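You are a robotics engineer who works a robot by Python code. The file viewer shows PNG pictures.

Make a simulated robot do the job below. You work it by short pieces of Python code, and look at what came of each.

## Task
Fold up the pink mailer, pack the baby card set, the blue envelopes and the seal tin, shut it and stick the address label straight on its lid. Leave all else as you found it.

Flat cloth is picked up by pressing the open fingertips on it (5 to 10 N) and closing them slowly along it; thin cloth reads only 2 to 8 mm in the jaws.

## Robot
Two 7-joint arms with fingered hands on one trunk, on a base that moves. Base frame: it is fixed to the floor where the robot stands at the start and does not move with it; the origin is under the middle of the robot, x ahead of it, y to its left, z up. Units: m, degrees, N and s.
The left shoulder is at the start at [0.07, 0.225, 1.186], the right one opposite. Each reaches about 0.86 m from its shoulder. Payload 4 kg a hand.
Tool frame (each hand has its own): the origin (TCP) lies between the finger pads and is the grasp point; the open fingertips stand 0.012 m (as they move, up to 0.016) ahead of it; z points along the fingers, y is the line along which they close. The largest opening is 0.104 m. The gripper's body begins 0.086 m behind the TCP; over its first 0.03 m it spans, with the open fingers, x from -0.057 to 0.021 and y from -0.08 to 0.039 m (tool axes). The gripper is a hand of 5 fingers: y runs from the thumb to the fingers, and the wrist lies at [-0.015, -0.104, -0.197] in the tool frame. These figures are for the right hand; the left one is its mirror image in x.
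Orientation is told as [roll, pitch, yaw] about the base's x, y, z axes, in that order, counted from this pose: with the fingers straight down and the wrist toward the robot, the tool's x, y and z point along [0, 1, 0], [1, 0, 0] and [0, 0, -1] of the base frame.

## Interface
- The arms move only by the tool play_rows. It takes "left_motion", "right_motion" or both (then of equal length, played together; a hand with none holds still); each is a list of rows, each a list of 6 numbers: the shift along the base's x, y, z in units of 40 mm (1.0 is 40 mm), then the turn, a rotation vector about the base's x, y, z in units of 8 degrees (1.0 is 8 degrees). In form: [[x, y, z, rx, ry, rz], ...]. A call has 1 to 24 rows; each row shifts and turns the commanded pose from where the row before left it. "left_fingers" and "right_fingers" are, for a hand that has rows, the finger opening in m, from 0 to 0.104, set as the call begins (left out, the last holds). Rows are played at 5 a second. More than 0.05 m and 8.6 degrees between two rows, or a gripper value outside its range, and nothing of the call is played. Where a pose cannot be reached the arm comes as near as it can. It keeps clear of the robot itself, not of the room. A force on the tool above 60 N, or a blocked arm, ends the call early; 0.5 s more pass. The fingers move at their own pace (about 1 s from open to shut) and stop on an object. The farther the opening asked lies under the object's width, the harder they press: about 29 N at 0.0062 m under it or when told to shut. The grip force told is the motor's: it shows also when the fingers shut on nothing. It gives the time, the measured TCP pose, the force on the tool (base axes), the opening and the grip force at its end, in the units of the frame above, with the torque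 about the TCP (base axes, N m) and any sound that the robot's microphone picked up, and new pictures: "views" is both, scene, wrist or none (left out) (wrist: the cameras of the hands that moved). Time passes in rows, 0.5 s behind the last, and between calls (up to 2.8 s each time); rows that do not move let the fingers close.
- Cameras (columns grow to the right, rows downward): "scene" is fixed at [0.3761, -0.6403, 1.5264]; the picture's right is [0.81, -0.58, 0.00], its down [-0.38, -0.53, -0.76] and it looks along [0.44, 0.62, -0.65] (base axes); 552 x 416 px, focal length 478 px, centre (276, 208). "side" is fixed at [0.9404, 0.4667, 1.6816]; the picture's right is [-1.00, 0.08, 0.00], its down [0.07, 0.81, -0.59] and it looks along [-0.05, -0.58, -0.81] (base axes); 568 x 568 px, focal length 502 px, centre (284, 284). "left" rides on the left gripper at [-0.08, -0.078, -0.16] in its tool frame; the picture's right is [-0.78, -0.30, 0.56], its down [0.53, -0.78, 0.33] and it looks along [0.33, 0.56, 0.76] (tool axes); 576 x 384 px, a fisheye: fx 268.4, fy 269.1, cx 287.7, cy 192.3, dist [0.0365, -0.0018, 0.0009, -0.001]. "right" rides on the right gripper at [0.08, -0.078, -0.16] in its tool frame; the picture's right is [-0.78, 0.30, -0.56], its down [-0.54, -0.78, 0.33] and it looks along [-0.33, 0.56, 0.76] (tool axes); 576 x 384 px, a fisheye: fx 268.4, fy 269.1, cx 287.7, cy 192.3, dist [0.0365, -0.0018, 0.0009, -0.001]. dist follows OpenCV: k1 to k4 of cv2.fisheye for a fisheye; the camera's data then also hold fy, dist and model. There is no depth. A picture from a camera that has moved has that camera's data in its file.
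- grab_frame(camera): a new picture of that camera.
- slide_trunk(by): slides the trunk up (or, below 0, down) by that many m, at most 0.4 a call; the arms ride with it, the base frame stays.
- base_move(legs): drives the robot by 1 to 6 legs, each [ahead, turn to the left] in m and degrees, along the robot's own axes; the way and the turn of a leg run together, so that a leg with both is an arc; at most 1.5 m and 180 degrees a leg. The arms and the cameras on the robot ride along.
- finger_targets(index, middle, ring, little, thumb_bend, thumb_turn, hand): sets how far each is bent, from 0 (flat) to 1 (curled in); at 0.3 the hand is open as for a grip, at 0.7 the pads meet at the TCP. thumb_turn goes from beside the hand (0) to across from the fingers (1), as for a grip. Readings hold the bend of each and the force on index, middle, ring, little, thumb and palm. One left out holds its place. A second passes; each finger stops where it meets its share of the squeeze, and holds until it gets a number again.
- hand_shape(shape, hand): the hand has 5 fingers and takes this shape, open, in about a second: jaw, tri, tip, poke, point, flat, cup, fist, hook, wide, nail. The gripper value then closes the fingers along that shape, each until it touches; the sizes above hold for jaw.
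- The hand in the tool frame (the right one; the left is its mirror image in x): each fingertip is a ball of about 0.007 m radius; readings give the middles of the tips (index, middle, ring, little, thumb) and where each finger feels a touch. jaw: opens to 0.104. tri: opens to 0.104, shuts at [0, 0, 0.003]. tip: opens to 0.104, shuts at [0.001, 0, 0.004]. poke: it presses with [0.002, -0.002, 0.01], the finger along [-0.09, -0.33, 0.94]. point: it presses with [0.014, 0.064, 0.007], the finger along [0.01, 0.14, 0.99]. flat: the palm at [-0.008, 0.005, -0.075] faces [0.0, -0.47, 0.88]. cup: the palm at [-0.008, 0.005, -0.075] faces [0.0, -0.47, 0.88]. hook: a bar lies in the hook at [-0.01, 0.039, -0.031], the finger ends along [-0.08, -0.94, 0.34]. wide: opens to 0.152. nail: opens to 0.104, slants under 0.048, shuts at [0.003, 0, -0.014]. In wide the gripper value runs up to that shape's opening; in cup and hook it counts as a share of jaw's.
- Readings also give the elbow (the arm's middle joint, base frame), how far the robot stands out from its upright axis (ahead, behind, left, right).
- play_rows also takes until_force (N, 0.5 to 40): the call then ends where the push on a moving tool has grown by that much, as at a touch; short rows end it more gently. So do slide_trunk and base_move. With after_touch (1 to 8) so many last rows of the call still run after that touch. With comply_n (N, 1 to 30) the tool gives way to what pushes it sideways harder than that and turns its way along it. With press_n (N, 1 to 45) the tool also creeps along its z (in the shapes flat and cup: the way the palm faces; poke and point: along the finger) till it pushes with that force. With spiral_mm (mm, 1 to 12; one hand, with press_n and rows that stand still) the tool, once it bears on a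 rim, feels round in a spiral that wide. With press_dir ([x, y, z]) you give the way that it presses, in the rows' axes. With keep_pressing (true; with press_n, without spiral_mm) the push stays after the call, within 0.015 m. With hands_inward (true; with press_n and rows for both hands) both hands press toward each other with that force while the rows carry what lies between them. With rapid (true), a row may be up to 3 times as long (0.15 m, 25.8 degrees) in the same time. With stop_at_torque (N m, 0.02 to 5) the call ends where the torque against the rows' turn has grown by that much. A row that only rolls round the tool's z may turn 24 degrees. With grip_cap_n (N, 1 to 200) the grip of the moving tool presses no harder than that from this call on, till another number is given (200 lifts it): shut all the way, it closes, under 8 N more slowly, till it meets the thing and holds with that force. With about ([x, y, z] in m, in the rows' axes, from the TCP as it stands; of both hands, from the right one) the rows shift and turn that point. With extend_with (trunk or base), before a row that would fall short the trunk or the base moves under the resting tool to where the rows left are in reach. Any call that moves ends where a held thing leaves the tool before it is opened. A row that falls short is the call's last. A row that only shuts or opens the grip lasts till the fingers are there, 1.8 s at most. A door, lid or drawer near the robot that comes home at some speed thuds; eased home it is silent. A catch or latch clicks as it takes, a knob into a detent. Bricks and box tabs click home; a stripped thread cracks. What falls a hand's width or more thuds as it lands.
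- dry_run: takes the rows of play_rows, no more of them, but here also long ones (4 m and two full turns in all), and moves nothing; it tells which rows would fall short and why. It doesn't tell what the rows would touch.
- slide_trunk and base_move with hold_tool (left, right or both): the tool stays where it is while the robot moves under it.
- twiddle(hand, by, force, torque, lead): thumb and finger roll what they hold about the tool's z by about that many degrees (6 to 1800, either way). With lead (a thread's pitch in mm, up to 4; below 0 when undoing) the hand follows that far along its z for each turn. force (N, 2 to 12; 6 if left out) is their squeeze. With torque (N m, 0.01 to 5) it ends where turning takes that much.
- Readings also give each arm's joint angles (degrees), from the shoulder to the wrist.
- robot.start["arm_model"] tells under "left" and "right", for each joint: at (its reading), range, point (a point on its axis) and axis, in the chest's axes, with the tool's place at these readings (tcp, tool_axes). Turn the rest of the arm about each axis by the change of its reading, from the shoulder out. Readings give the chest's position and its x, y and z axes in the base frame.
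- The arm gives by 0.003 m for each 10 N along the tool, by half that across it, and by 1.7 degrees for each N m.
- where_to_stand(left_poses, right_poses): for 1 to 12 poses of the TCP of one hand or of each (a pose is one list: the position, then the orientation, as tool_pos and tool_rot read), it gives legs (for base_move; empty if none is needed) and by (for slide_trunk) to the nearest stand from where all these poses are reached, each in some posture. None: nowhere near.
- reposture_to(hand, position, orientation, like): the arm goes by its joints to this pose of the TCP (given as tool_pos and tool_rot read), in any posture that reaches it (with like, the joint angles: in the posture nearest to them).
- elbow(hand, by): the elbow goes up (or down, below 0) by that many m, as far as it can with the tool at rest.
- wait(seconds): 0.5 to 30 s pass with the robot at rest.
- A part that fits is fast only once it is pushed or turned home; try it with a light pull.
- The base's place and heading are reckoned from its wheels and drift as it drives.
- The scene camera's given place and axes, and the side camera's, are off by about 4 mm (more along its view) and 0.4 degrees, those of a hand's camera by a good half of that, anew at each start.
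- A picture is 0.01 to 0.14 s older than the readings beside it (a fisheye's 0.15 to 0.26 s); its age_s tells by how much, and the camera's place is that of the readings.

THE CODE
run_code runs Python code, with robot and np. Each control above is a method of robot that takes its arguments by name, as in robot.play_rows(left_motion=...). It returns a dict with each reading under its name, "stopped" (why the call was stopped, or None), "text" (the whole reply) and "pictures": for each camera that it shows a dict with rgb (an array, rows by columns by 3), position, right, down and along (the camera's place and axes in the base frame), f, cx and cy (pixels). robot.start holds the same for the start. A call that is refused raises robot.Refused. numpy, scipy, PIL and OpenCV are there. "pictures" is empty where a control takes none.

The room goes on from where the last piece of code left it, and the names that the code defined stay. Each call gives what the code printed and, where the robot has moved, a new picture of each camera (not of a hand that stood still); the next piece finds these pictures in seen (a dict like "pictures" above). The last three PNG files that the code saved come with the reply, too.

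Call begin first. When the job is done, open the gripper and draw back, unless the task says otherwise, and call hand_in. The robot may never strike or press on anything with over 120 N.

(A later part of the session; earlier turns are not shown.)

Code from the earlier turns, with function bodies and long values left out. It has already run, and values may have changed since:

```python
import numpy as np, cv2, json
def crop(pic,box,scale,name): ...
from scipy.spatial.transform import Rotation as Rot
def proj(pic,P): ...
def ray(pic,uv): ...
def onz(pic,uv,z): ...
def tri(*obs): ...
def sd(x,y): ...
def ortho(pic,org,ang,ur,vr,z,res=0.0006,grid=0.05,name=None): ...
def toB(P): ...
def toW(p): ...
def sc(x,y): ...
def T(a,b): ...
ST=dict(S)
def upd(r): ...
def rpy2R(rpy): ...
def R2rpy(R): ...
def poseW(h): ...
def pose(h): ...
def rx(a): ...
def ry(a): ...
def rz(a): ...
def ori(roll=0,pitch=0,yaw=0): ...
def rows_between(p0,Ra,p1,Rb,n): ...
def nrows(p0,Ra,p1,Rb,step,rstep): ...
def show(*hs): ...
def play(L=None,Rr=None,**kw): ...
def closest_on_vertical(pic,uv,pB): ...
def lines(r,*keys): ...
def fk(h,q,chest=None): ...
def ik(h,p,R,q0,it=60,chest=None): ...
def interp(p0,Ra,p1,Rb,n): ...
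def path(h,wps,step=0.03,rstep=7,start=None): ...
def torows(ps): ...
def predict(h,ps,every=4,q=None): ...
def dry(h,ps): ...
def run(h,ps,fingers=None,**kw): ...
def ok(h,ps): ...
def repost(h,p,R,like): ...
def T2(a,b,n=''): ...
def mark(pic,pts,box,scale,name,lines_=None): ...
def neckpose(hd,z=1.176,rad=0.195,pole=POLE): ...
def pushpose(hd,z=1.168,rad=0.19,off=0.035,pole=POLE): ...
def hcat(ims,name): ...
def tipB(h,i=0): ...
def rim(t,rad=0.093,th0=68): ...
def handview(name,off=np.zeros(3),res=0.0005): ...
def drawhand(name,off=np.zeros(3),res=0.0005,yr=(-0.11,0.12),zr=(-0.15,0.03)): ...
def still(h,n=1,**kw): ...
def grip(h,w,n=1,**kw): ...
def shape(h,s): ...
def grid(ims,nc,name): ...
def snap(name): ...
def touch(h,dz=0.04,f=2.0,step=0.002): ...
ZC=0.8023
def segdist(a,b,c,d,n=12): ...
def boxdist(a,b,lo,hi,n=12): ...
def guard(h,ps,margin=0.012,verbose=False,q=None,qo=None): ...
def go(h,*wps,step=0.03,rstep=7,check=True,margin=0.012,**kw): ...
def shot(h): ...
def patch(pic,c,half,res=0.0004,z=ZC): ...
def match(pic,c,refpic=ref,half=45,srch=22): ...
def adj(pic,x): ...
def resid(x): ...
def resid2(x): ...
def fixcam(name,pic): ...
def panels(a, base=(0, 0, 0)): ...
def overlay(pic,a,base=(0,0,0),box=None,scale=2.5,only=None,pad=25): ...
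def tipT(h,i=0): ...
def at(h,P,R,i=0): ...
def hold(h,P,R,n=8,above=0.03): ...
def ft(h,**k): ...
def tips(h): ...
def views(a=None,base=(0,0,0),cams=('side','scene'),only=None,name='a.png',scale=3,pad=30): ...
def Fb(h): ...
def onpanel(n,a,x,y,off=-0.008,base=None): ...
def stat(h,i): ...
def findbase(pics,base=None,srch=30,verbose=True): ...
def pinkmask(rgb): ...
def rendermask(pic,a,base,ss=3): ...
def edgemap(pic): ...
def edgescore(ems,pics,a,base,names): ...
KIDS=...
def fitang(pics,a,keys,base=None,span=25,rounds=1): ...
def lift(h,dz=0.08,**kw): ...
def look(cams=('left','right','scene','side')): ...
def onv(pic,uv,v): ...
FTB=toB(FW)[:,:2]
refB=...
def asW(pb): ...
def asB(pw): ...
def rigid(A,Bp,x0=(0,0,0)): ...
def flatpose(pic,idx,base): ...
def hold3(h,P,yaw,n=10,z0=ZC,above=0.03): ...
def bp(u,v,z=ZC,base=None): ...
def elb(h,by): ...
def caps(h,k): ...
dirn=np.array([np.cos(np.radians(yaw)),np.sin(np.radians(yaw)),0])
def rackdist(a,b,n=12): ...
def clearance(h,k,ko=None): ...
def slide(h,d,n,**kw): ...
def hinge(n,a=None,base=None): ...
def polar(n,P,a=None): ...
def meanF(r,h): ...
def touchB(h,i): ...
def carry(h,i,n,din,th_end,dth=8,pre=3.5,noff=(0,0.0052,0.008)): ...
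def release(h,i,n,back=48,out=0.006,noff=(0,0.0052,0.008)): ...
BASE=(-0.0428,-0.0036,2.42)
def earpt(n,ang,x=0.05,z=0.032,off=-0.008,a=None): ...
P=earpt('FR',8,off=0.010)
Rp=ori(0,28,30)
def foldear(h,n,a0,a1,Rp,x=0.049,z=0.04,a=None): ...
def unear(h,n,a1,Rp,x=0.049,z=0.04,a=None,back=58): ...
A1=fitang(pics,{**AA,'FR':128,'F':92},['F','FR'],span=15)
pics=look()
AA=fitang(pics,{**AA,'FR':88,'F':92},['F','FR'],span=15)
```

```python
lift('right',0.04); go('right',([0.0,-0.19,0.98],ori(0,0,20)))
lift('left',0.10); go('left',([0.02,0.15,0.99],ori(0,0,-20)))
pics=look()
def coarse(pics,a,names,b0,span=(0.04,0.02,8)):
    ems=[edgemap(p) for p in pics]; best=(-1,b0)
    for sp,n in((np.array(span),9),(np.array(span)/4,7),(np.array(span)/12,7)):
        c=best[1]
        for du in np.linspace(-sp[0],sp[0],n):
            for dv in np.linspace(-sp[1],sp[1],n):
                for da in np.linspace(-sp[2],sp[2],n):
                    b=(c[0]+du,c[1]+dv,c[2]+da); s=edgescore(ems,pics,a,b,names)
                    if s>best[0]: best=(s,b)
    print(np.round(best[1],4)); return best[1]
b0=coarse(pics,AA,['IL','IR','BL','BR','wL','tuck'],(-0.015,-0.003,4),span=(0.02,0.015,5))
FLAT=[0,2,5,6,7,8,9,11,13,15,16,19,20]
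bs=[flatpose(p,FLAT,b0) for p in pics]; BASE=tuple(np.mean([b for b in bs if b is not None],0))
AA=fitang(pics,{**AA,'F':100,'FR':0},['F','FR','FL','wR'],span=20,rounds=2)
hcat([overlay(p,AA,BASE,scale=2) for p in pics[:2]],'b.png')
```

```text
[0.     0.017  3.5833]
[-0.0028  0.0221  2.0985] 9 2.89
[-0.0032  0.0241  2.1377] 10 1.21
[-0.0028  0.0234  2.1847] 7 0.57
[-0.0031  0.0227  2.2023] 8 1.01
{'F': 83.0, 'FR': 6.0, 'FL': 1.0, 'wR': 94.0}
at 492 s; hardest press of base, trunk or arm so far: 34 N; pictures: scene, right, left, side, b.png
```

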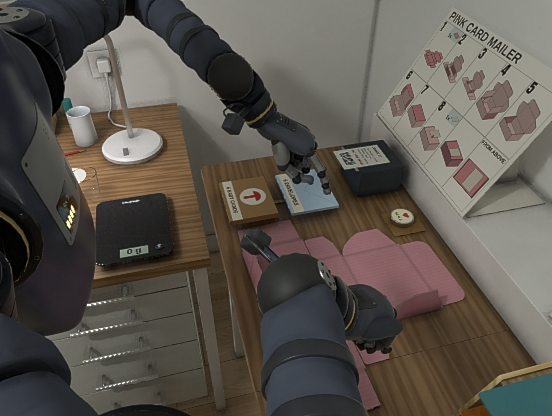

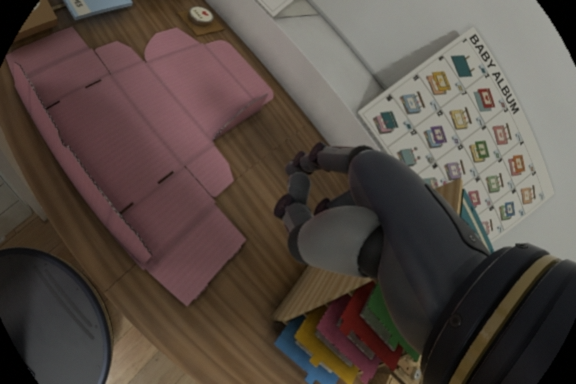

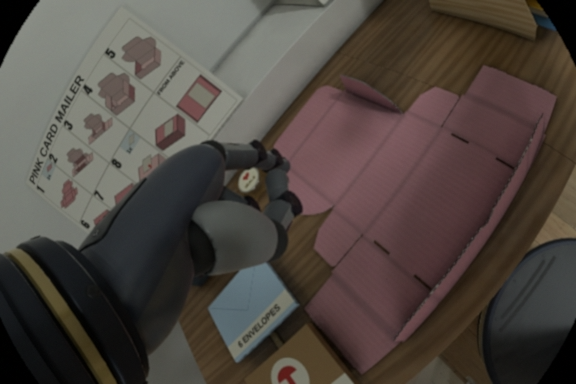

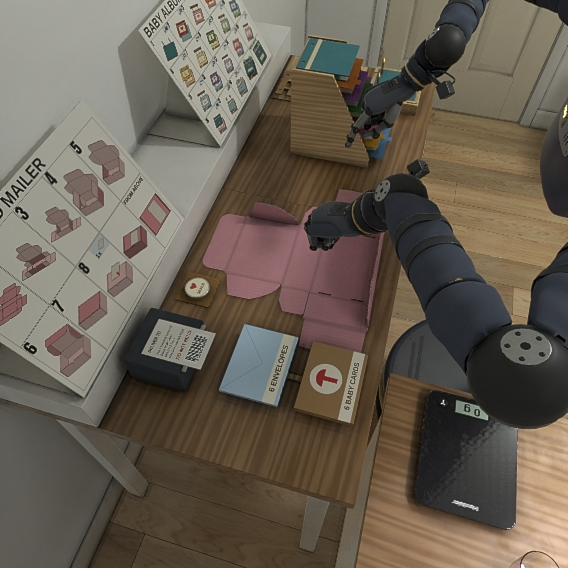

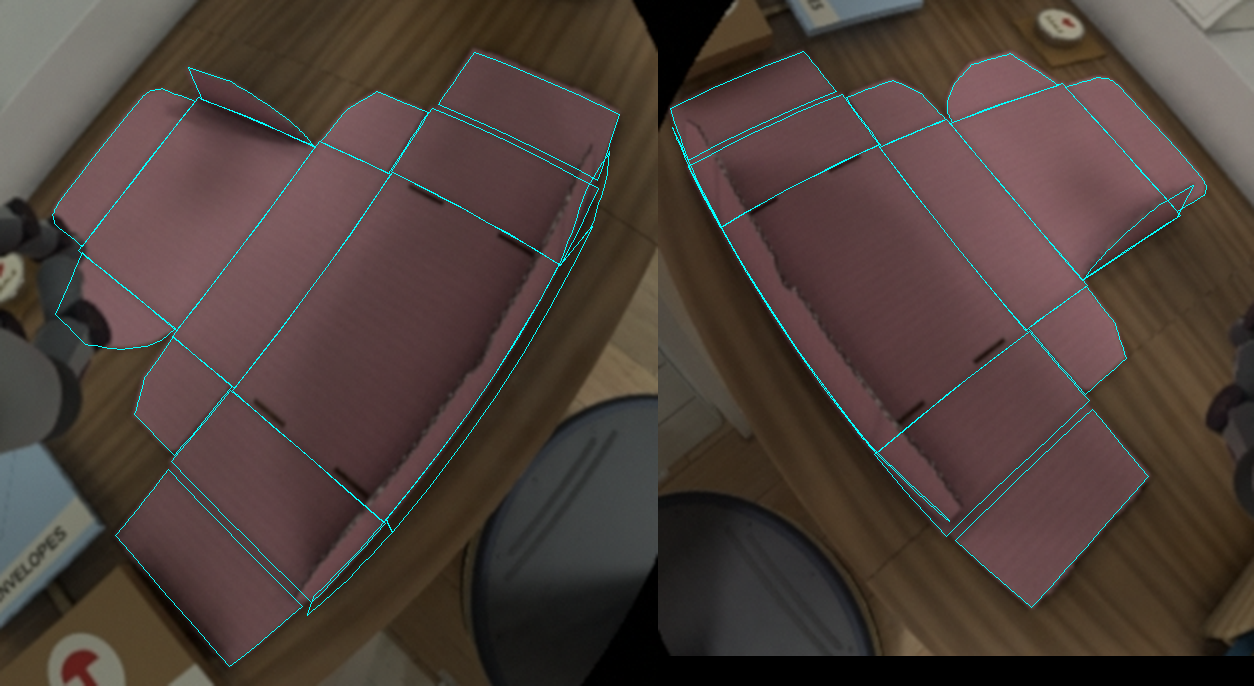

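```python
def outline(pic,a,base,names):
    m=np.zeros(pic['rgb'].shape[:2],np.uint8)
    for n,(fr,pts) in panels(a,base).items():
        if n in names:
            q=np.concatenate([np.linspace(pts[i],pts[(i+1)%len(pts)],6,endpoint=False) for i in range(len(pts))])
            cv2.polylines(m,[np.round(proj(pic,toW(q))).astype(np.int32)],True,1,5)
    return m>0
def fitang(pics,a,keys,base=None,span=25,rounds=1):
    base=BASE if base is None else base; a=dict(a); ems0=[np.minimum(edgemap(p),0.7) for p in pics]
    for _ in range(rounds):
        for k in keys:
            kids=KIDS.get(k,[k]); others=[n for n in panels(a) if n not in kids]; ems=[]
            for e,p in zip(ems0,pics): e=e.copy(); m=outline(p,a,base,others); e[m]=np.minimum(e[m],0.3); ems.append(e)
            c=[(edgescore(ems,pics,{**a,k:a.get(k,0)+d},base,kids),a.get(k,0)+d) for d in np.arange(-span,span+0.1,1)]; a[k]=float(max(c)[1])
    print({k:a[k] for k in keys}); return a
BASE=(-0.003,0.0233,2.17); AA=fitang(pics,{**AA,'F':100,'FR':0},['F','FR','FL','wR'],span=20)
class Stop(Exception): pass
def must(r):
    if r['stopped']: raise Stop(r['stopped'])
    return r
shape('left','jaw'); grip('left',0.04,6)
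Pw=onpanel('F',AA,0.025,-0.012,off=0); Rl=ori(0,0,BASE[2]); print(Pw)
go('left',(Pw+[0,0,0.09],Rl)); must(go('left',(Pw+[0,0,0.004],Rl),step=0.008,until_force=3))
r=grip('left',0.0,6,grip_cap_n=10); show('left')
def carrybox(h,b1,step=0.004,**kw):
    p,R=pose(h); Q=rz(b1[2]-BASE[2]); c0=np.array([*BASE[:2],0]); c1=np.array([*b1[:2],0])
    return go(h,(c1+Q@(p-c0),Q@R),step=step,rstep=1,**kw)
must(carrybox('left',(-0.045,-0.003,0),until_force=6)); show('left')
grip('left',0.04,5); lift('left',0.09); go('left',([0.0,0.15,0.99],ori(0,0,-20)))
pics=look(); bs=[flatpose(p,FLAT,(-0.045,-0.003,0)) for p in pics]; BASE=tuple(np.mean([b for b in bs if b is not None],0))
AA=fitang(pics,AA,['F','FR','FL','wR'],span=20)
hcat([overlay(p,AA,BASE,scale=2) for p in pics[:2]],'b.png')
```

```text
{'F': 100.0, 'FR': 5.0, 'FL': -10.0, 'wR': 95.0}
[-0.06456931  0.03297564  0.82592019]
left p [-0.0647  0.0322  0.8294] rpy [-0.1  0.   2.1] F [-0.1 -0.1  0.7] w 0.0001 ff [5.1, 1.2, 2.1, 0.6, 8.7, 0.0] q [  62   32 -113  126   12  -88  111]
left p [-0.1071  0.0078  0.828 ] rpy [-0.1 -0.1  0. ] F [-0.4  1.1  0.8] w 0.0003 ff [6.2, 1.2, 0.8, 0.0, 8.3, 0.0] q [  60   26 -116  129    9  -95  114]
numpy/_core/fromnumeric.py:3860: RuntimeWarning: Mean of empty slice.
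  return _methods._mean(a, axis=axis, dtype=dtype,
numpy/_core/_methods.py:144: RuntimeWarning: invalid value encountered in scalar divide
  ret = ret.dtype.type(ret / rcount)
Traceback (most recent call last):
  File "code65", line 31, in <module>
    pics=look(); bs=[flatpose(p,FLAT,(-0.045,-0.003,0)) for p in pics]; BASE=tuple(np.mean([b for b in bs if b is not None],0))
                                                                             ~~~~~^^^^^^^^^^^^^^^^^^^^^^^^^^^^^^^^^^^^^^^^^^^^^
TypeError: 'numpy.float64' object is not iterable
at 513 s; hardest press of base, trunk or arm so far: 34 N; pictures: scene, left, side
```

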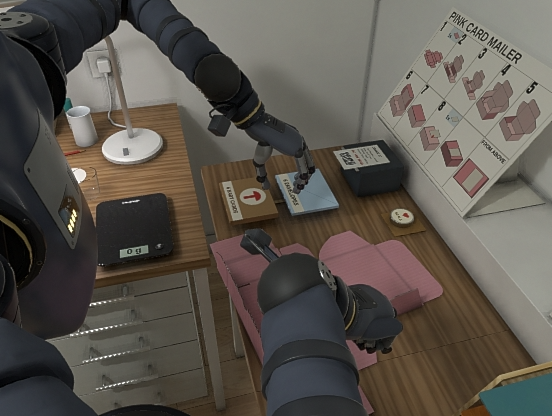

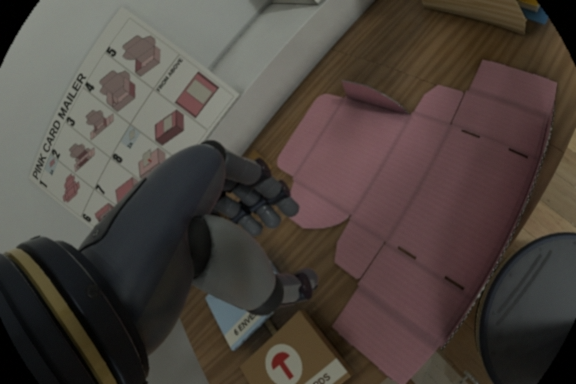

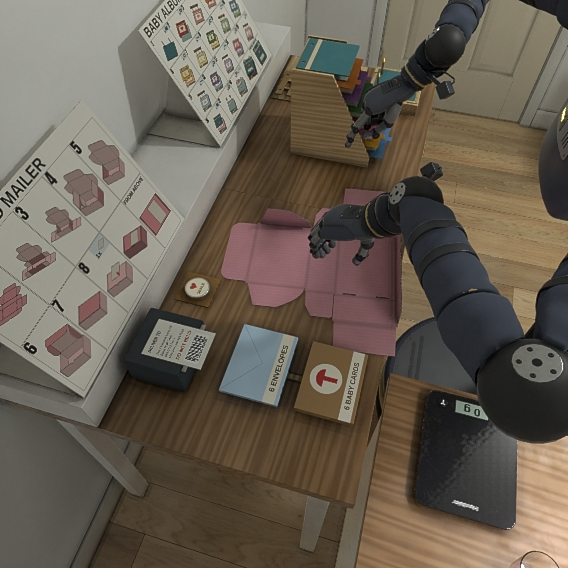

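```python
def locate(pics,b0,names=None,idx=None,span=(0.025,0.025,10)):
    b=coarse(pics,AA,names or['IL','IR','OL','OR','BL','BR','wL','tuck'],b0,span=span)
    bs=[flatpose(p,idx or FLAT,b) for p in pics]; bs=[x for x in bs if x is not None]
    return tuple(np.median(bs,0)) if bs else b
BASE=locate(pics,(-0.045,0.0,6))
AA=fitang(pics,AA,['F','FR','FL','wR'],span=20)
hcat([overlay(p,AA,BASE,scale=2) for p in pics[:2]]+[overlay(pics[3],AA,BASE,scale=3)],'b.png')
```

```text
[-4.1500e-02  5.6000e-03  9.0556e+00]
[-4.1700e-02  4.9000e-03  8.7021e+00] 9 1.79
[-4.3400e-02  7.8000e-03  8.6476e+00] 10 1.66
[-0.0443  0.0121  7.5128] 4 1.22
[-4.3600e-02  7.0000e-03  8.4652e+00] 8 1.78
{'F': 99.0, 'FR': 5.0, 'FL': -7.0, 'wR': 94.0}
at 513 s; hardest press of base, trunk or arm so far: 34 N; pictures: b.png
```

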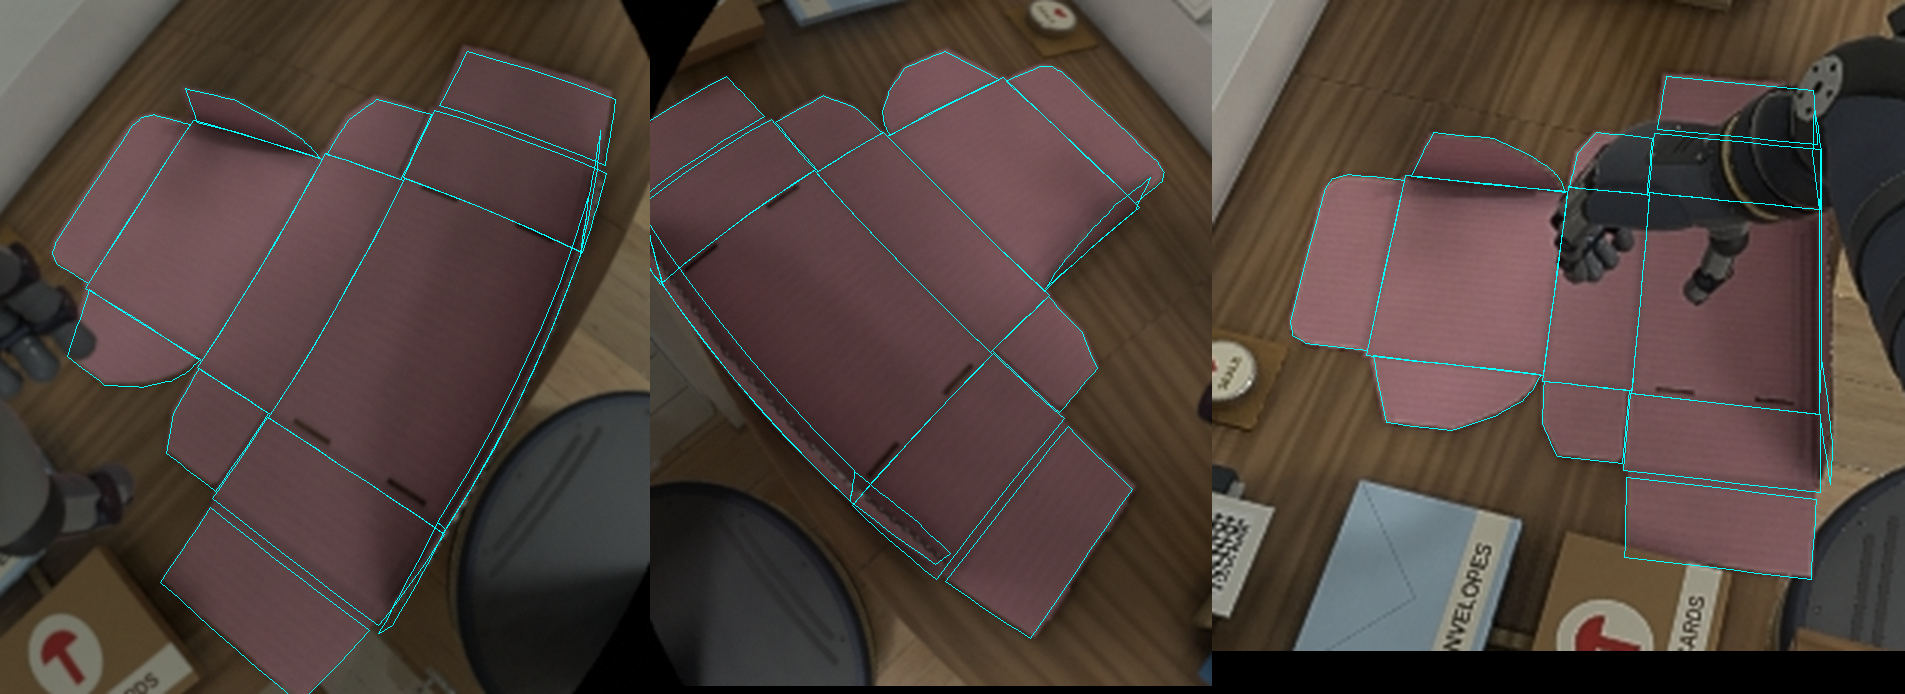

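```python
def patchr(pic,c,half,ang,res=0.0004,z=ZC):
    s=np.arange(-half,half+1)*res; uu,vv=np.meshgrid(s,s,indexing='ij'); ca,sa=np.cos(np.radians(ang)),np.sin(np.radians(ang))
    uv=proj(pic,toW(np.stack([c[0]+ca*uu-sa*vv,c[1]+sa*uu+ca*vv,0*uu+z],-1))).astype(np.float32); H,W=pic['rgb'].shape[:2]
    valid=(uv[...,0].min()>2)&(uv[...,0].max()<W-3)&(uv[...,1].min()>2)&(uv[...,1].max()<H-3)
    im=cv2.remap(pic['rgb'],uv[...,0],uv[...,1],cv2.INTER_CUBIC).astype(np.float32)
    return cv2.GaussianBlur(im[...,0]*0.5+im[...,2]*0.5,(0,0),1.0),valid
def flatpose(pic,idx,base,thr=0.86):
    A=[];Bp=[]; rf=asW(refB); Q=rz(base[2])[:2,:2]
    for f in idx:
        c=FTB[f]; c1=Q@c+base[:2]; hf=40
        t,v0=patch(rf,c,hf); im,v=patchr(pic,c1,hf+20,base[2])
        if not(v0 and v): continue
        m=cv2.matchTemplate(im,t,cv2.TM_CCOEFF_NORMED); i,j=np.unravel_index(m.argmax(),m.shape)
        if m[i,j]>thr and 0<i<40 and 0<j<40: A.append(c); Bp.append(c1+Q@(np.array([i,j])-20)*0.0004)
    if len(A)<3: return None
    x,sd_=rigid(A,Bp,base); print('  ',np.round(x,4).tolist(),len(A),round(sd_,2)); return x
bs=[flatpose(p,FLAT,(-0.043,0.005,8.7)) for p in pics]; BASE=tuple(np.median([x for x in bs if x is not None],0)); print(BASE)
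CURL=[[(4,30,-80),(5,33,-36),(5,7,-29),(5,-11,-49)],[(-11,32,-82),(-11,36,-35),(-10,8,-30),(-9,-9,-52)],[(-27,30,-85),(-27,33,-40),(-26,5,-35),(-25,-12,-57)],[(-42,25,-90),(-42,25,-52),(-40,2,-45),(-36,-11,-62)]]
TB=(5,-28,-95)
def handmodel(kind,w=0.05):
    if kind=='point': F=[[(4,30,-80),(9,48,-38),(11,57,-15),(13,62,0)]]+CURL[1:]+[[TB,(18,-15,-58),(20,12,-32),(17,31,-27)]]
    if kind=='thook': F=CURL+[[TB,(3,-42,-50),(2,-50,-22),(1,-28,-15)]]
    if kind=='ihook': F=[[(4,30,-80),(3,57,-43),(2,47,-19),(2,28,-14)]]+CURL[1:]+[[TB,(8,-34,-52),(12,-15,-27),(14,2,-38)]]
    if kind in('jaw','tip'):
        I=lambda *v:np.interp(w,[0.004,0.05,0.104],v); y=w/2*1000+7
        F=[[(4,30,-80),(6,I(28,45,47),-36),(6,I(18,43,56),-11),(6,y,4)],[(-11,32,-82),(-11,I(38,55,62),I(-32,-37,-43)),(-11,I(24,48,64),I(-7,-9,-14)),(-11,y,4)],
           [(-27,30,-85),(-27,I(36,52,60),I(-37,-41,-46)),(-27,I(23,47,63),I(-11,-13,-18)),(-27,y+1,0)],[(-42,25,-90),(-42,I(26,42,52),I(-52,-53,-57)),(-42,I(18,40,56),I(-28,-29,-35)),(-42,y+2,I(-12,-12,-19))],
           [TB,(2,I(-31,-39,-43),-50),(1,I(-17,-40,-53),-17),(0,-y,3)]]
        if kind=='tip': F[1:4]=CURL[1:]
    out=[]
    for fi,f in enumerate(F):
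        f=np.array(f,float)/1000
        for j in range(3):
            for t in np.linspace(0,1,7)[(1 if j else 0):]: out.append((*(f[j]+(f[j+1]-f[j])*t),0.013 if(fi==4 and j==0) else 0.0075 if j==2 else 0.0088,fi,j+t))
    for x in(4,-12,-27,-40):
        for t in np.linspace(0,1,7): out.append((x/1000*(1-0.3*t)-0.004*t,0.022-0.075*t,-0.086-0.042*t,0.015+0.01*t,5,t))
    return np.array(out)
def handpts(h,pr,kind,w=0.05):
    M=handmodel(kind,w).copy(); 
    if h=='left': M[:,0]*=-1
    M[:,:3]=pr[0]+M[:,:3]@pr[1].T; return M
def paneldist(M,a,base=None,names=None):
    res={}
    for n,((Rm,t),pts) in panels(a,BASE if base is None else base).items():
        if names and n not in names: continue
        q=(M[:,:3]-t)@Rm; poly=(((pts-t)@Rm)[:,:2]*1000).astype(np.float32)
        d2=np.array([max(0,-cv2.pointPolygonTest(poly,(float(x*1000),float(y*1000)),True))/1000 for x,y,_ in q])
        d=np.hypot(d2,q[:,2])-M[:,3]-0.001; i=d.argmin(); res[n]=(round(d[i]*1000,1),'IMRLTP'[int(M[i,4])]+'%.1f'%M[i,5])
    return res
def near(h,pr,kind,a,w=0.05,lim=6,base=None): return {k:v for k,v in paneldist(handpts(h,pr,kind,w),a,base).items() if v[0]<lim}
def handhand(M1,M2): return round(((np.linalg.norm(M1[:,None,:3]-M2[None,:,:3],axis=-1)-M1[:,None,3]-M2[None,:,3]).min())*1000)
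def attool(P,R,tip,h): t=np.array(tip,float)/1000*[(1 if h=='right' else -1),1,1]; return (np.array(P)-R@t,R)
def both_clear(prL,prR):
    qL,eL,kL=ik('left',*prL,ST['left_joint angles'],200); qR,eR,kR=ik('right',*prR,ST['right_joint angles'],200)
    c=min(clearance('left',kL,kR),clearance('right',kR)); return round(c[0]*1000),c[1:],round(eL,4),round(eR,4),np.round(qL).astype(int).tolist(),np.round(qR).astype(int).tolist()
for yawR,PR in((35,(0.175,-0.04)),(45,(0.18,-0.035)),(20,(0.17,-0.04))):
    prR=attool(bp(*PR,ZC+0.007),ori(0,18,yawR+BASE[2]),(13,62,0),'right'); print(yawR,near('right',prR,'point',AA))
    for th in(0,110):
        prL=attool(onpanel('tuck',{**AA,'tuck':th},0.06,0.035,0)+[0.005,0,0.008],ori(0,0,BASE[2]-20),(2,28,-14),'left')
        print('  ',th,both_clear(prL,prR),handhand(handpts('left',prL,'ihook'),handpts('right',prR,'point')),near('left',prL,'ihook',{**AA,'tuck':th}))
```

```text
[-0.0407, 0.0046, 8.8864] 9 0.84
   [-0.0426, 0.0072, 8.9194] 10 0.74
   [-0.0428, 0.0076, 8.7356] 4 0.34
   [-0.0425, 0.0063, 8.9129] 8 0.63
(np.float64(-0.04255421905151249), np.float64(0.006776957648038074), np.float64(8.899694650918136))
35 {'lid': (np.float64(-0.5), 'I3.0'), 'wR': (np.float64(-7.6), 'R1.0')}
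   0 (33, ('cam', 'right palm'), np.float64(0.0), np.float64(0.0), [70, 23, -106, 60, 51, -32, 54], [72, 17, -101, 77, 68, -53, 25]) 103 {'tuck': (np.float64(0.9), 'I3.0')}
   110 (-4, ('cam', 'right cam'), np.float64(0.0), np.float64(0.0), [74, 36, -104, 90, 38, -47, 69], [72, 17, -101, 77, 68, -53, 25]) 72 {'tuck': (np.float64(0.9), 'I3.0')}
45 {'lid': (np.float64(-0.5), 'I3.0'), 'wR': (np.float64(-8.2), 'R1.5')}
   0 (27, ('cam', 'right palm'), np.float64(0.0), np.float64(0.0), [70, 23, -106, 60, 51, -32, 54], [73, 15, -102, 72, 76, -51, 9]) 95 {'tuck': (np.float64(0.9), 'I3.0')}
   110 (1, ('cam', 'right cam'), np.float64(0.0), np.float64(0.0), [74, 36, -104, 90, 38, -47, 69], [73, 15, -102, 72, 76, -51, 9]) 65 {'tuck': (np.float64(0.9), 'I3.0')}
20 {'lid': (np.float64(-0.5), 'I3.0'), 'wR': (np.float64(-1.5), 'R1.0')}
   0 (35, ('cam', 'right palm'), np.float64(0.0), np.float64(0.0), [70, 23, -106, 60, 51, -32, 54], [70, 17, -99, 82, 58, -59, 47]) 106 {'tuck': (np.float64(0.9), 'I3.0')}
   110 (-12, ('cam', 'right cam'), np.float64(0.0), np.float64(0.0), [74, 36, -104, 90, 38, -47, 69], [70, 17, -99, 82, 58, -59, 47]) 74 {'tuck': (np.float64(0.9), 'I3.0')}
at 513 s; hardest press of base, trunk or arm so far: 34 N; pictures: none, as the robot has not moved
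```

```python
def kfake(h,pr): 
    s=1 if h=='right' else -1; p,R=pr; W=p+R@np.array([-0.015*s,-0.104,-0.197]); return dict(p=p,R=R,pts=np.array([W]*7))
def headclear(prL,prR):
    return min(segdist(a,b,c,d,5)-r1-r2 for _,a,b,r1 in caps('left',kfake('left',prL))[2:] for _,c,d,r2 in caps('right',kfake('right',prR))[2:])
rng=np.random.default_rng(0); res=[]
for _ in range(400):
    x=(rng.uniform(0.17,0.2),rng.uniform(-0.06,0.0),rng.uniform(-10,90),rng.uniform(5,30),rng.uniform(-20,0),rng.uniform(-30,-5),rng.uniform(0.02,0.05))
    prR=attool(bp(x[0],x[1],ZC+0.007),ori(x[4],x[3],x[2]+BASE[2]),(13,62,0),'right'); d=paneldist(handpts('right',prR,'point'),AA,names=['wR'])['wR'][0]
    if d<4: continue
    c=[]
    for th in(0,110):
        prL=attool(onpanel('tuck',{**AA,'tuck':th},0.06,x[6],0)+[0.005,0,0.008],ori(0,0,BASE[2]+x[5]),(2,28,-14),'left')
        c+=[headclear(prL,prR)*1000,handhand(handpts('left',prL,'ihook'),handpts('right',prR,'point'))]
    res.append((min(c),d,np.round(x,3).tolist()))
for r_ in sorted(res,reverse=True)[:6]: print(r_)
```

```text
(np.float64(48.09134237110378), np.float64(6.4), [0.175, -0.053, 27.33, 10.954, -19.912, -29.177, 0.05])
(np.float64(37.79026906418474), np.float64(5.7), [0.178, -0.016, 45.885, 5.617, -13.025, -29.784, 0.029])
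(np.float64(35.4150028530439), np.float64(5.3), [0.175, -0.017, 44.53, 8.8, -7.907, -25.979, 0.037])
(np.float64(24.22356511413593), np.float64(8.9), [0.191, -0.005, 72.281, 9.477, -5.036, -27.833, 0.033])
(np.float64(22.68251964554719), np.float64(4.4), [0.186, -0.021, 68.574, 12.338, -18.873, -24.074, 0.036])
(np.float64(22.139302743346388), np.float64(7.1), [0.18, -0.005, 49.864, 7.455, -8.971, -14.539, 0.044])
at 513 s; hardest press of base, trunk or arm so far: 34 N; pictures: none, as the robot has not moved
```

```python
go('left',([0.05,0.20,0.99],ori(0,0,-15)))
shape('left','nail'); grip('left',0.04,6,grip_cap_n=200); tips('left')
ft('left',thumb_bend=1.0,thumb_turn=0.88); upd(robot.wait(seconds=2)); tips('left')
RRh=ori(-8,12,45+BASE[2]); P=bp(0.178,-0.017)
go('right',at('right',P+[0,0,0.12],RRh)); hold('right',P,RRh,n=12)
```

```text
left [0.64, 0.93, 0.95, 0.96, 0.43, 1.0] [[-2, 27, -14], [9, -3, -47], [25, -7, -55], [37, -8, -62], [-1, -28, -16]]
left [0.64, 0.93, 0.95, 0.96, 1.0, 0.88] [[-2, 27, -14], [9, -4, -47], [25, -7, -55], [36, -8, -62], [-16, 36, -34]]
hold [0.1366 0.0176 0.8084] [-1.8 -3.8 11.6] [11.4, 0.1, 0.0, 0.0, 0.1, 0.0]
at 527 s; hardest press of base, trunk or arm so far: 34 N; pictures: scene, right, left, side
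```

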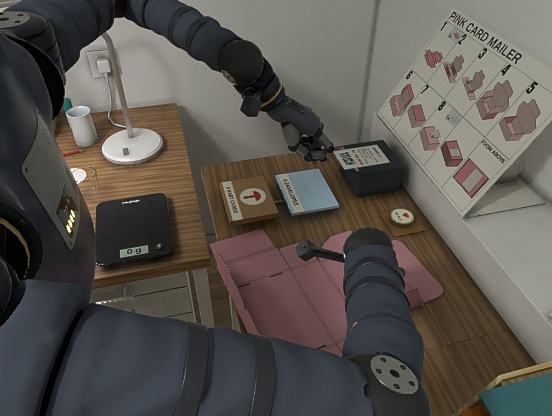

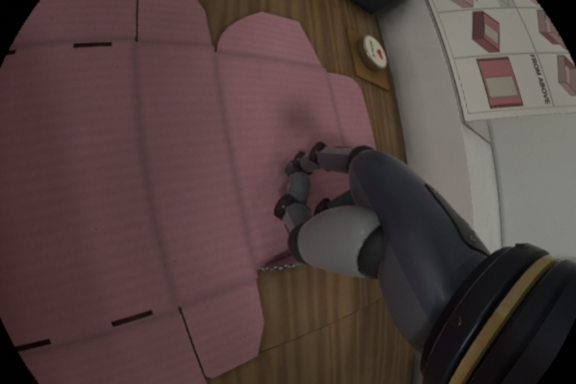

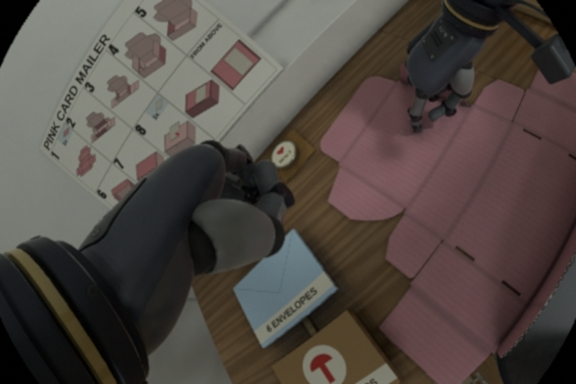

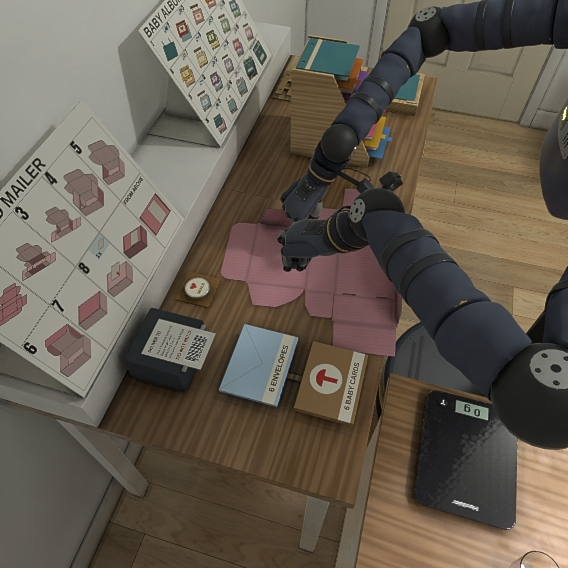

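```python
def engage(h,i,E,din,R,start=0.015,fstop=3.2):
    go(h,at(h,E-start*din+[0,0,0.07],R,i)); must(go(h,at(h,E-start*din+[0,0,0.011],R,i),step=0.01,until_force=3))
    r=still(h,8,press_n=3,press_dir=[0,0,-1]); stat(h,i); print(ST[h+'_fingertips'][i],ST[h+'_touch'])
    for j in range(10):
        r=slide(h,0.002*din,2,press_n=3,press_dir=[0,0,-1]); t=tipB(h,i); Fm=meanF(r,h)
        print(j,'gap %.4f z %.4f'%((E-t)@din,t[2]),'along %.1f'%(Fm@din),ST[h+'_finger forces'][i],ST[h+'_fingertips'][i],ST[h+'_touch'][i])
        if Fm@din<-fstop: return True
    return False
E=bp(0.3165,0.042); din=-rz(BASE[2])[:,0]; Rn=ori(0,0,BASE[2]-20)
print(engage('left',0,E,din,Rn))
g=look(('right',))[0]; mark(g,[E],(240,0,440,200),5,'a.png')
```

```text
left [0.2747 0.1003 0.807 ] [ 0.7 -0.1  3.5] [2.8, 0.1, 0.1, 0.0, 0.1, 0.1]
[-0.0019, 0.0271, -0.0139] [[-0.0043, 0.0238, -0.0067], None, None, None, None]
0 gap 0.0105 z 0.8068 along -1.3 2.6 [-0.002, 0.0277, -0.0139] [-0.0052, 0.0234, -0.0076]
1 gap 0.0095 z 0.8067 along -1.4 2.8 [-0.002, 0.0277, -0.0139] [-0.005, 0.0243, -0.0071]
2 gap 0.0072 z 0.8079 along -1.2 3.7 [-0.002, 0.0277, -0.0139] [-0.005, 0.024, -0.0066]
3 gap 0.0066 z 0.8075 along -2.0 4.1 [-0.0012, 0.0292, -0.0138] [-0.0051, 0.0259, -0.0062]
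4 gap 0.0067 z 0.8087 along -3.3 5.5 [-0.0015, 0.0298, -0.0141] [-0.0035, 0.0255, -0.0061]
True
at 541 s; hardest press of base, trunk or arm so far: 34 N; pictures: scene, right, left, side, a.png
```

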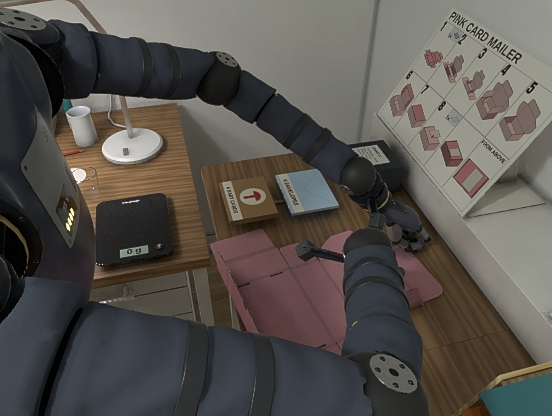

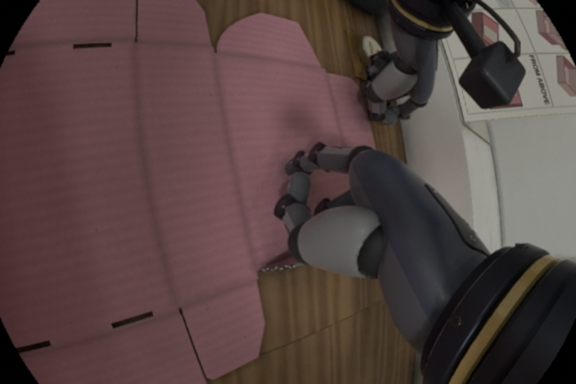

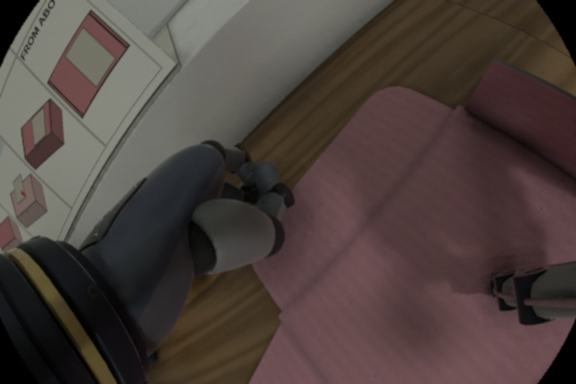

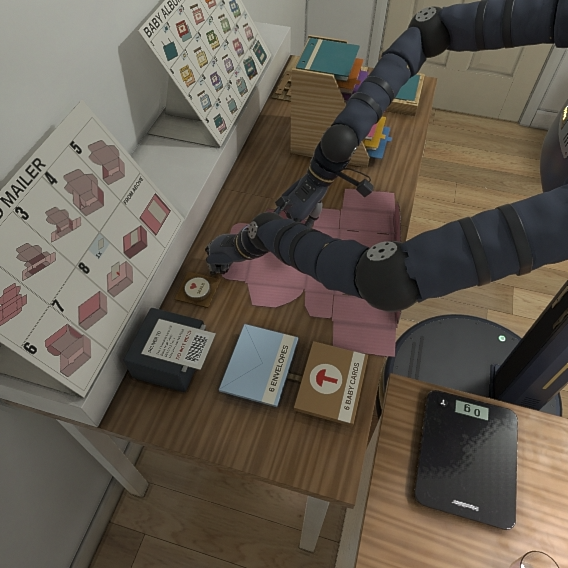

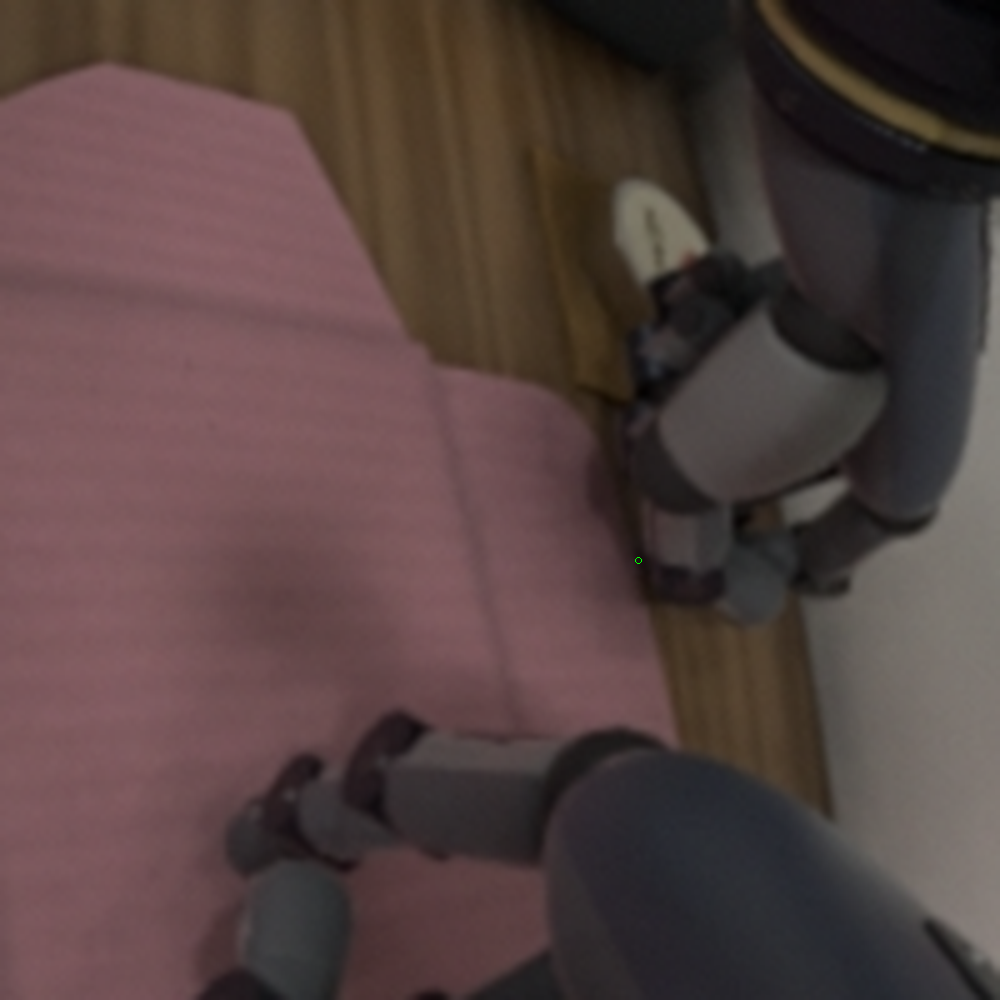

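```python
def startlift(h,i,din,n=3):
    for j in range(n):
        r=slide(h,np.array([0,0,0.003])+0.0005*din,3); t=tipB(h,i); Fm=meanF(r,h)
        print(j,'z %.4f'%t[2],np.round(Fm,1),'along %.1f'%(Fm@din),ST[h+'_finger forces'][i],ST[h+'_touch'][i])
    return Fm@din<-1.5
NI=(0,-0.005,0.0075)
if startlift('left',0,din):
    okk=carry('left',0,'tuck',din,60,dth=8,pre=3.5,noff=NI)
    if okk: okk=carry('left',0,'tuck',din,104,dth=9,pre=2.5,noff=NI)
pics=look(); A1=fitang(pics,{**AA,'tuck':105},['tuck'])
hcat([overlay(p,A1,BASE,only=['lid','wR','tuck'],scale=2) for p in pics[:2]]+[overlay(pics[3],A1,BASE,only=['lid','wR','tuck'],scale=3)],'a.png')
```

```text
0 z 0.8064 [ 4.   1.1 -0.5] along -4.1 3.5 [-0.0042, 0.0277, -0.0066]
1 z 0.8104 [3.9 0.9 0.1] along -4.0 4.0 [-0.0042, 0.0281, -0.0052]
2 z 0.8133 [ 3.6  1.3 -0.7] along -3.7 3.8 [-0.0037, 0.0299, -0.0058]
th 17 r 0.0564 y 0.0438 push -0.2 lift 0.2 0.0 [-0.0037, 0.0299, -0.0058]
lost?
{'tuck': 112.0}
at 547 s; hardest press of base, trunk or arm so far: 34 N; pictures: scene, right, left, side, a.png
```

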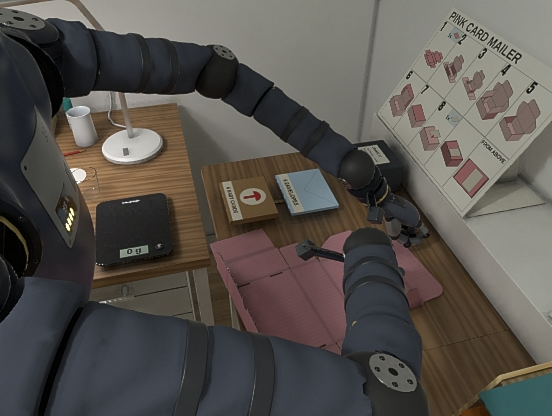

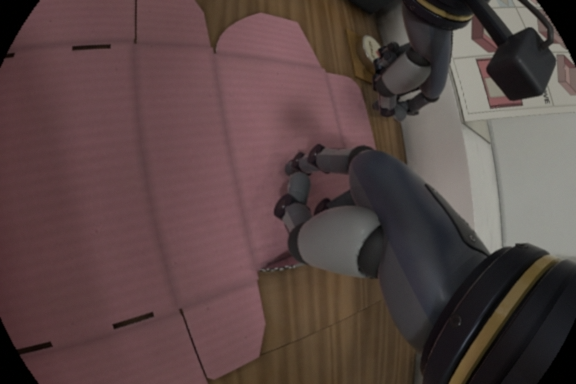

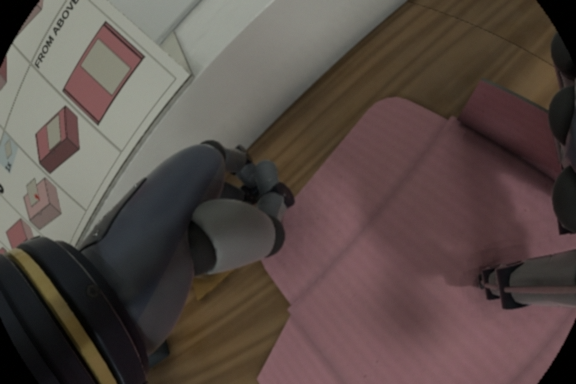

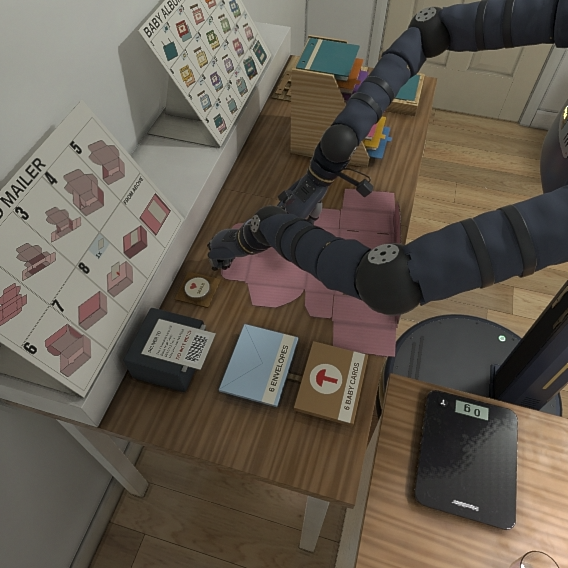

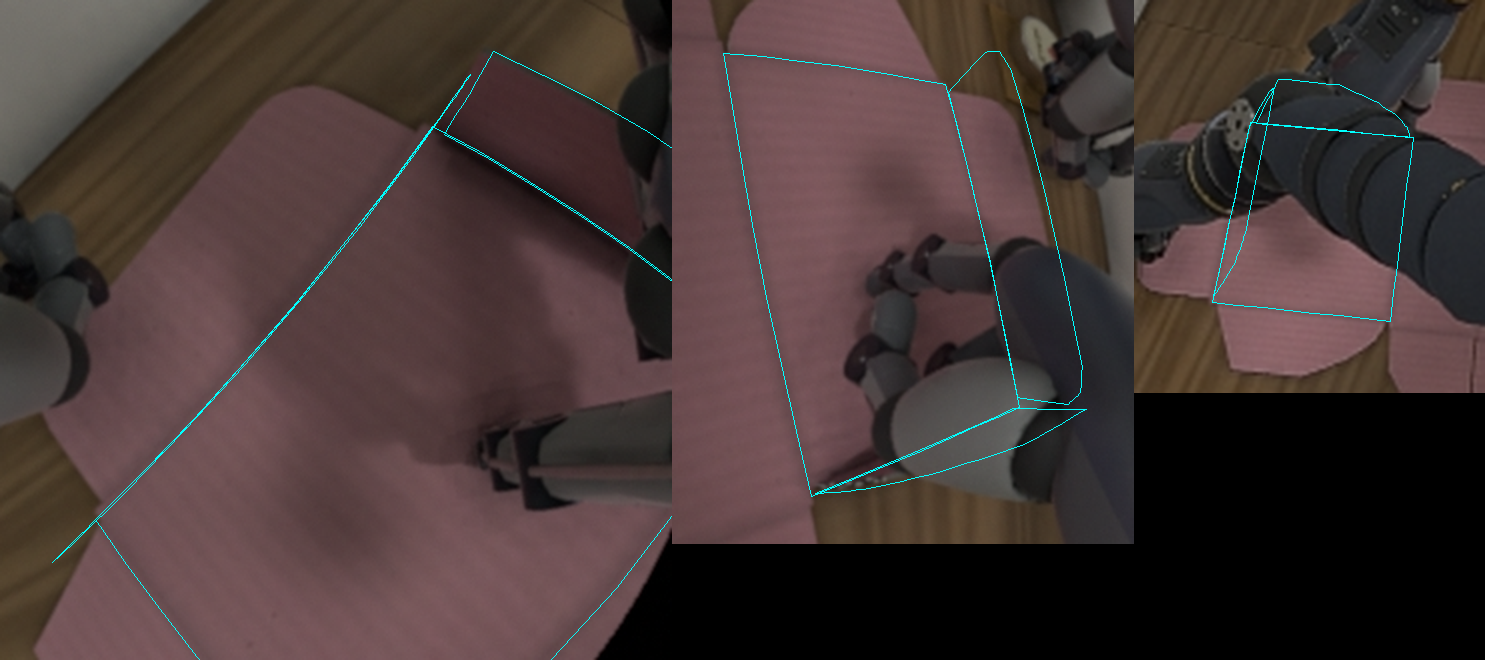

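```python
lift('left',0.03)
pics=look(); bs=[flatpose(p,FLAT,BASE) for p in pics]; bs=[x for x in bs if x is not None]
if bs: BASE=tuple(np.median(bs,0))
E=bp(0.3165,0.046); din=-rz(BASE[2])[:,0]; Rn=ori(0,4,BASE[2]-3)
prR=pose('right')
for th in(0,60,110):
    prL=attool(onpanel('tuck',{**AA,'tuck':th},0.06,0.046,0)+[0.005,0,0.008],Rn,(2,28,-14),'left'); print(th,headclear(prL,prR))
print(engage('left',0,E,din,Rn,fstop=4.5))
ok1=startlift('left',0,din)
```

```text
[-0.0418, 0.0048, 9.0487] 3 0.6
   [-0.0434, 0.0068, 9.058] 5 0.67
   [-0.0424, 0.0078, 8.8439] 4 1.19
   [-0.0421, 0.007, 9.0922] 8 0.71
0 0.027072760037186273
60 0.036127756748283384
110 0.01022023532701475
left [0.2795 0.1059 0.8074] [1.1 0.3 4.2] [3.5, 0.0, 0.0, 0.0, 0.1, 0.0]
[-0.0009, 0.027, -0.0143] [[-0.0049, 0.0231, -0.0069], None, None, None, None]
0 gap 0.0153 z 0.8072 along -0.5 3.3 [-0.0009, 0.027, -0.0143] [-0.0048, 0.0247, -0.0067]
1 gap 0.0120 z 0.8075 along -1.4 2.5 [-0.0009, 0.027, -0.0143] [-0.0044, 0.0242, -0.008]
2 gap 0.0102 z 0.8073 along -1.2 3.7 [-0.0009, 0.027, -0.0143] [-0.005, 0.0238, -0.0071]
3 gap 0.0093 z 0.8078 along -0.5 3.9 [-0.0008, 0.0273, -0.0153] [-0.0056, 0.0233, -0.0072]
4 gap 0.0061 z 0.8078 along -1.8 3.4 [-0.0011, 0.0266, -0.0146] [-0.0046, 0.0237, -0.007]
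5 gap 0.0062 z 0.8073 along -2.8 4.8 [-0.0009, 0.029, -0.0142] [-0.0017, 0.0252, -0.0069]
6 gap 0.0061 z 0.8075 along -4.2 5.8 [-0.0013, 0.0299, -0.0137] [0.0003, 0.0274, -0.0069]
7 gap 0.0080 z 0.8078 along -5.7 7.5 [-0.0009, 0.0315, -0.0132] [0.0001, 0.0278, -0.0074]
True
0 z 0.8089 [5.  1.1 0.2] along -5.1 4.4 [0.0036, 0.029, -0.006]
1 z 0.8100 [4.6 1.1 0.1] along -4.7 4.7 [0.0032, 0.0294, -0.0057]
2 z 0.8146 [ 4.1  1.4 -0.4] along -4.3 4.3 [0.0033, 0.0295, -0.0057]
at 567 s; hardest press of base, trunk or arm so far: 34 N; pictures: scene, right, left, side
```

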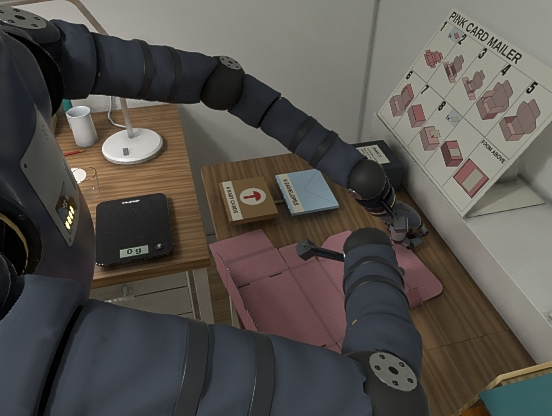

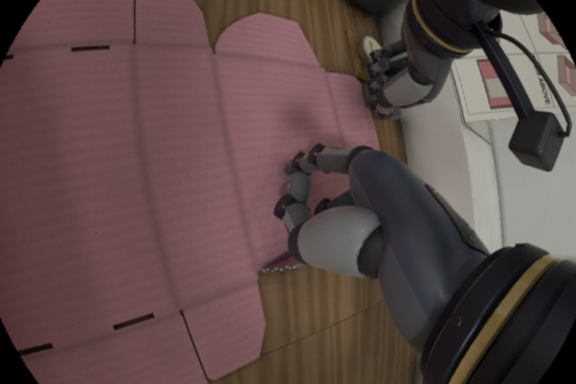

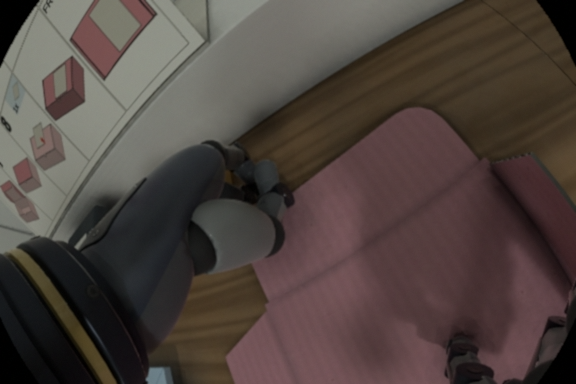

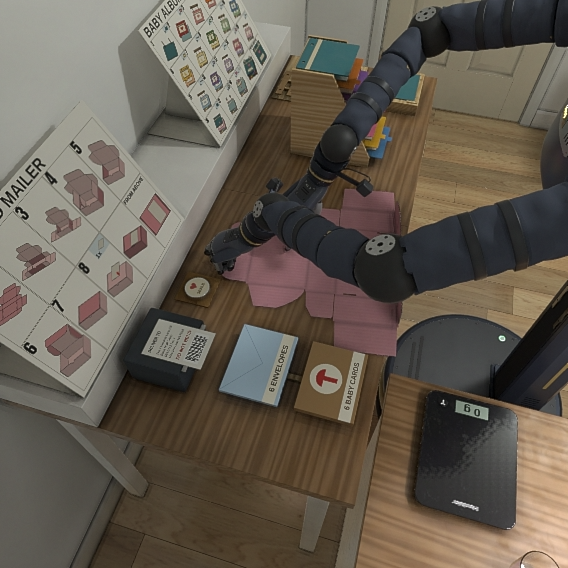

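```python
NI=(0,-0.003,0.0075)
okk=carry('left',0,'tuck',din,66,dth=12,pre=5,noff=NI)
pics=look(); A1=fitang(pics,{**AA,'tuck':50},['tuck'],span=50)
hcat([overlay(p,A1,BASE,only=['lid','wR','tuck'],scale=2) for p in pics[:2]]+[overlay(pics[3],A1,BASE,only=['lid','wR','tuck'],scale=3)],'a.png')
```

```text
th 17 r 0.0597 y 0.0476 push 4.8 lift 1.4 4.4 [0.0011, 0.0293, -0.0053]
th 33 r 0.0548 y 0.0450 push -0.1 lift -0.2 0.1 [0.0011, 0.0293, -0.0053]
lost?
{'tuck': 2.0}
at 570 s; hardest press of base, trunk or arm so far: 34 N; pictures: scene, left, side, a.png
```

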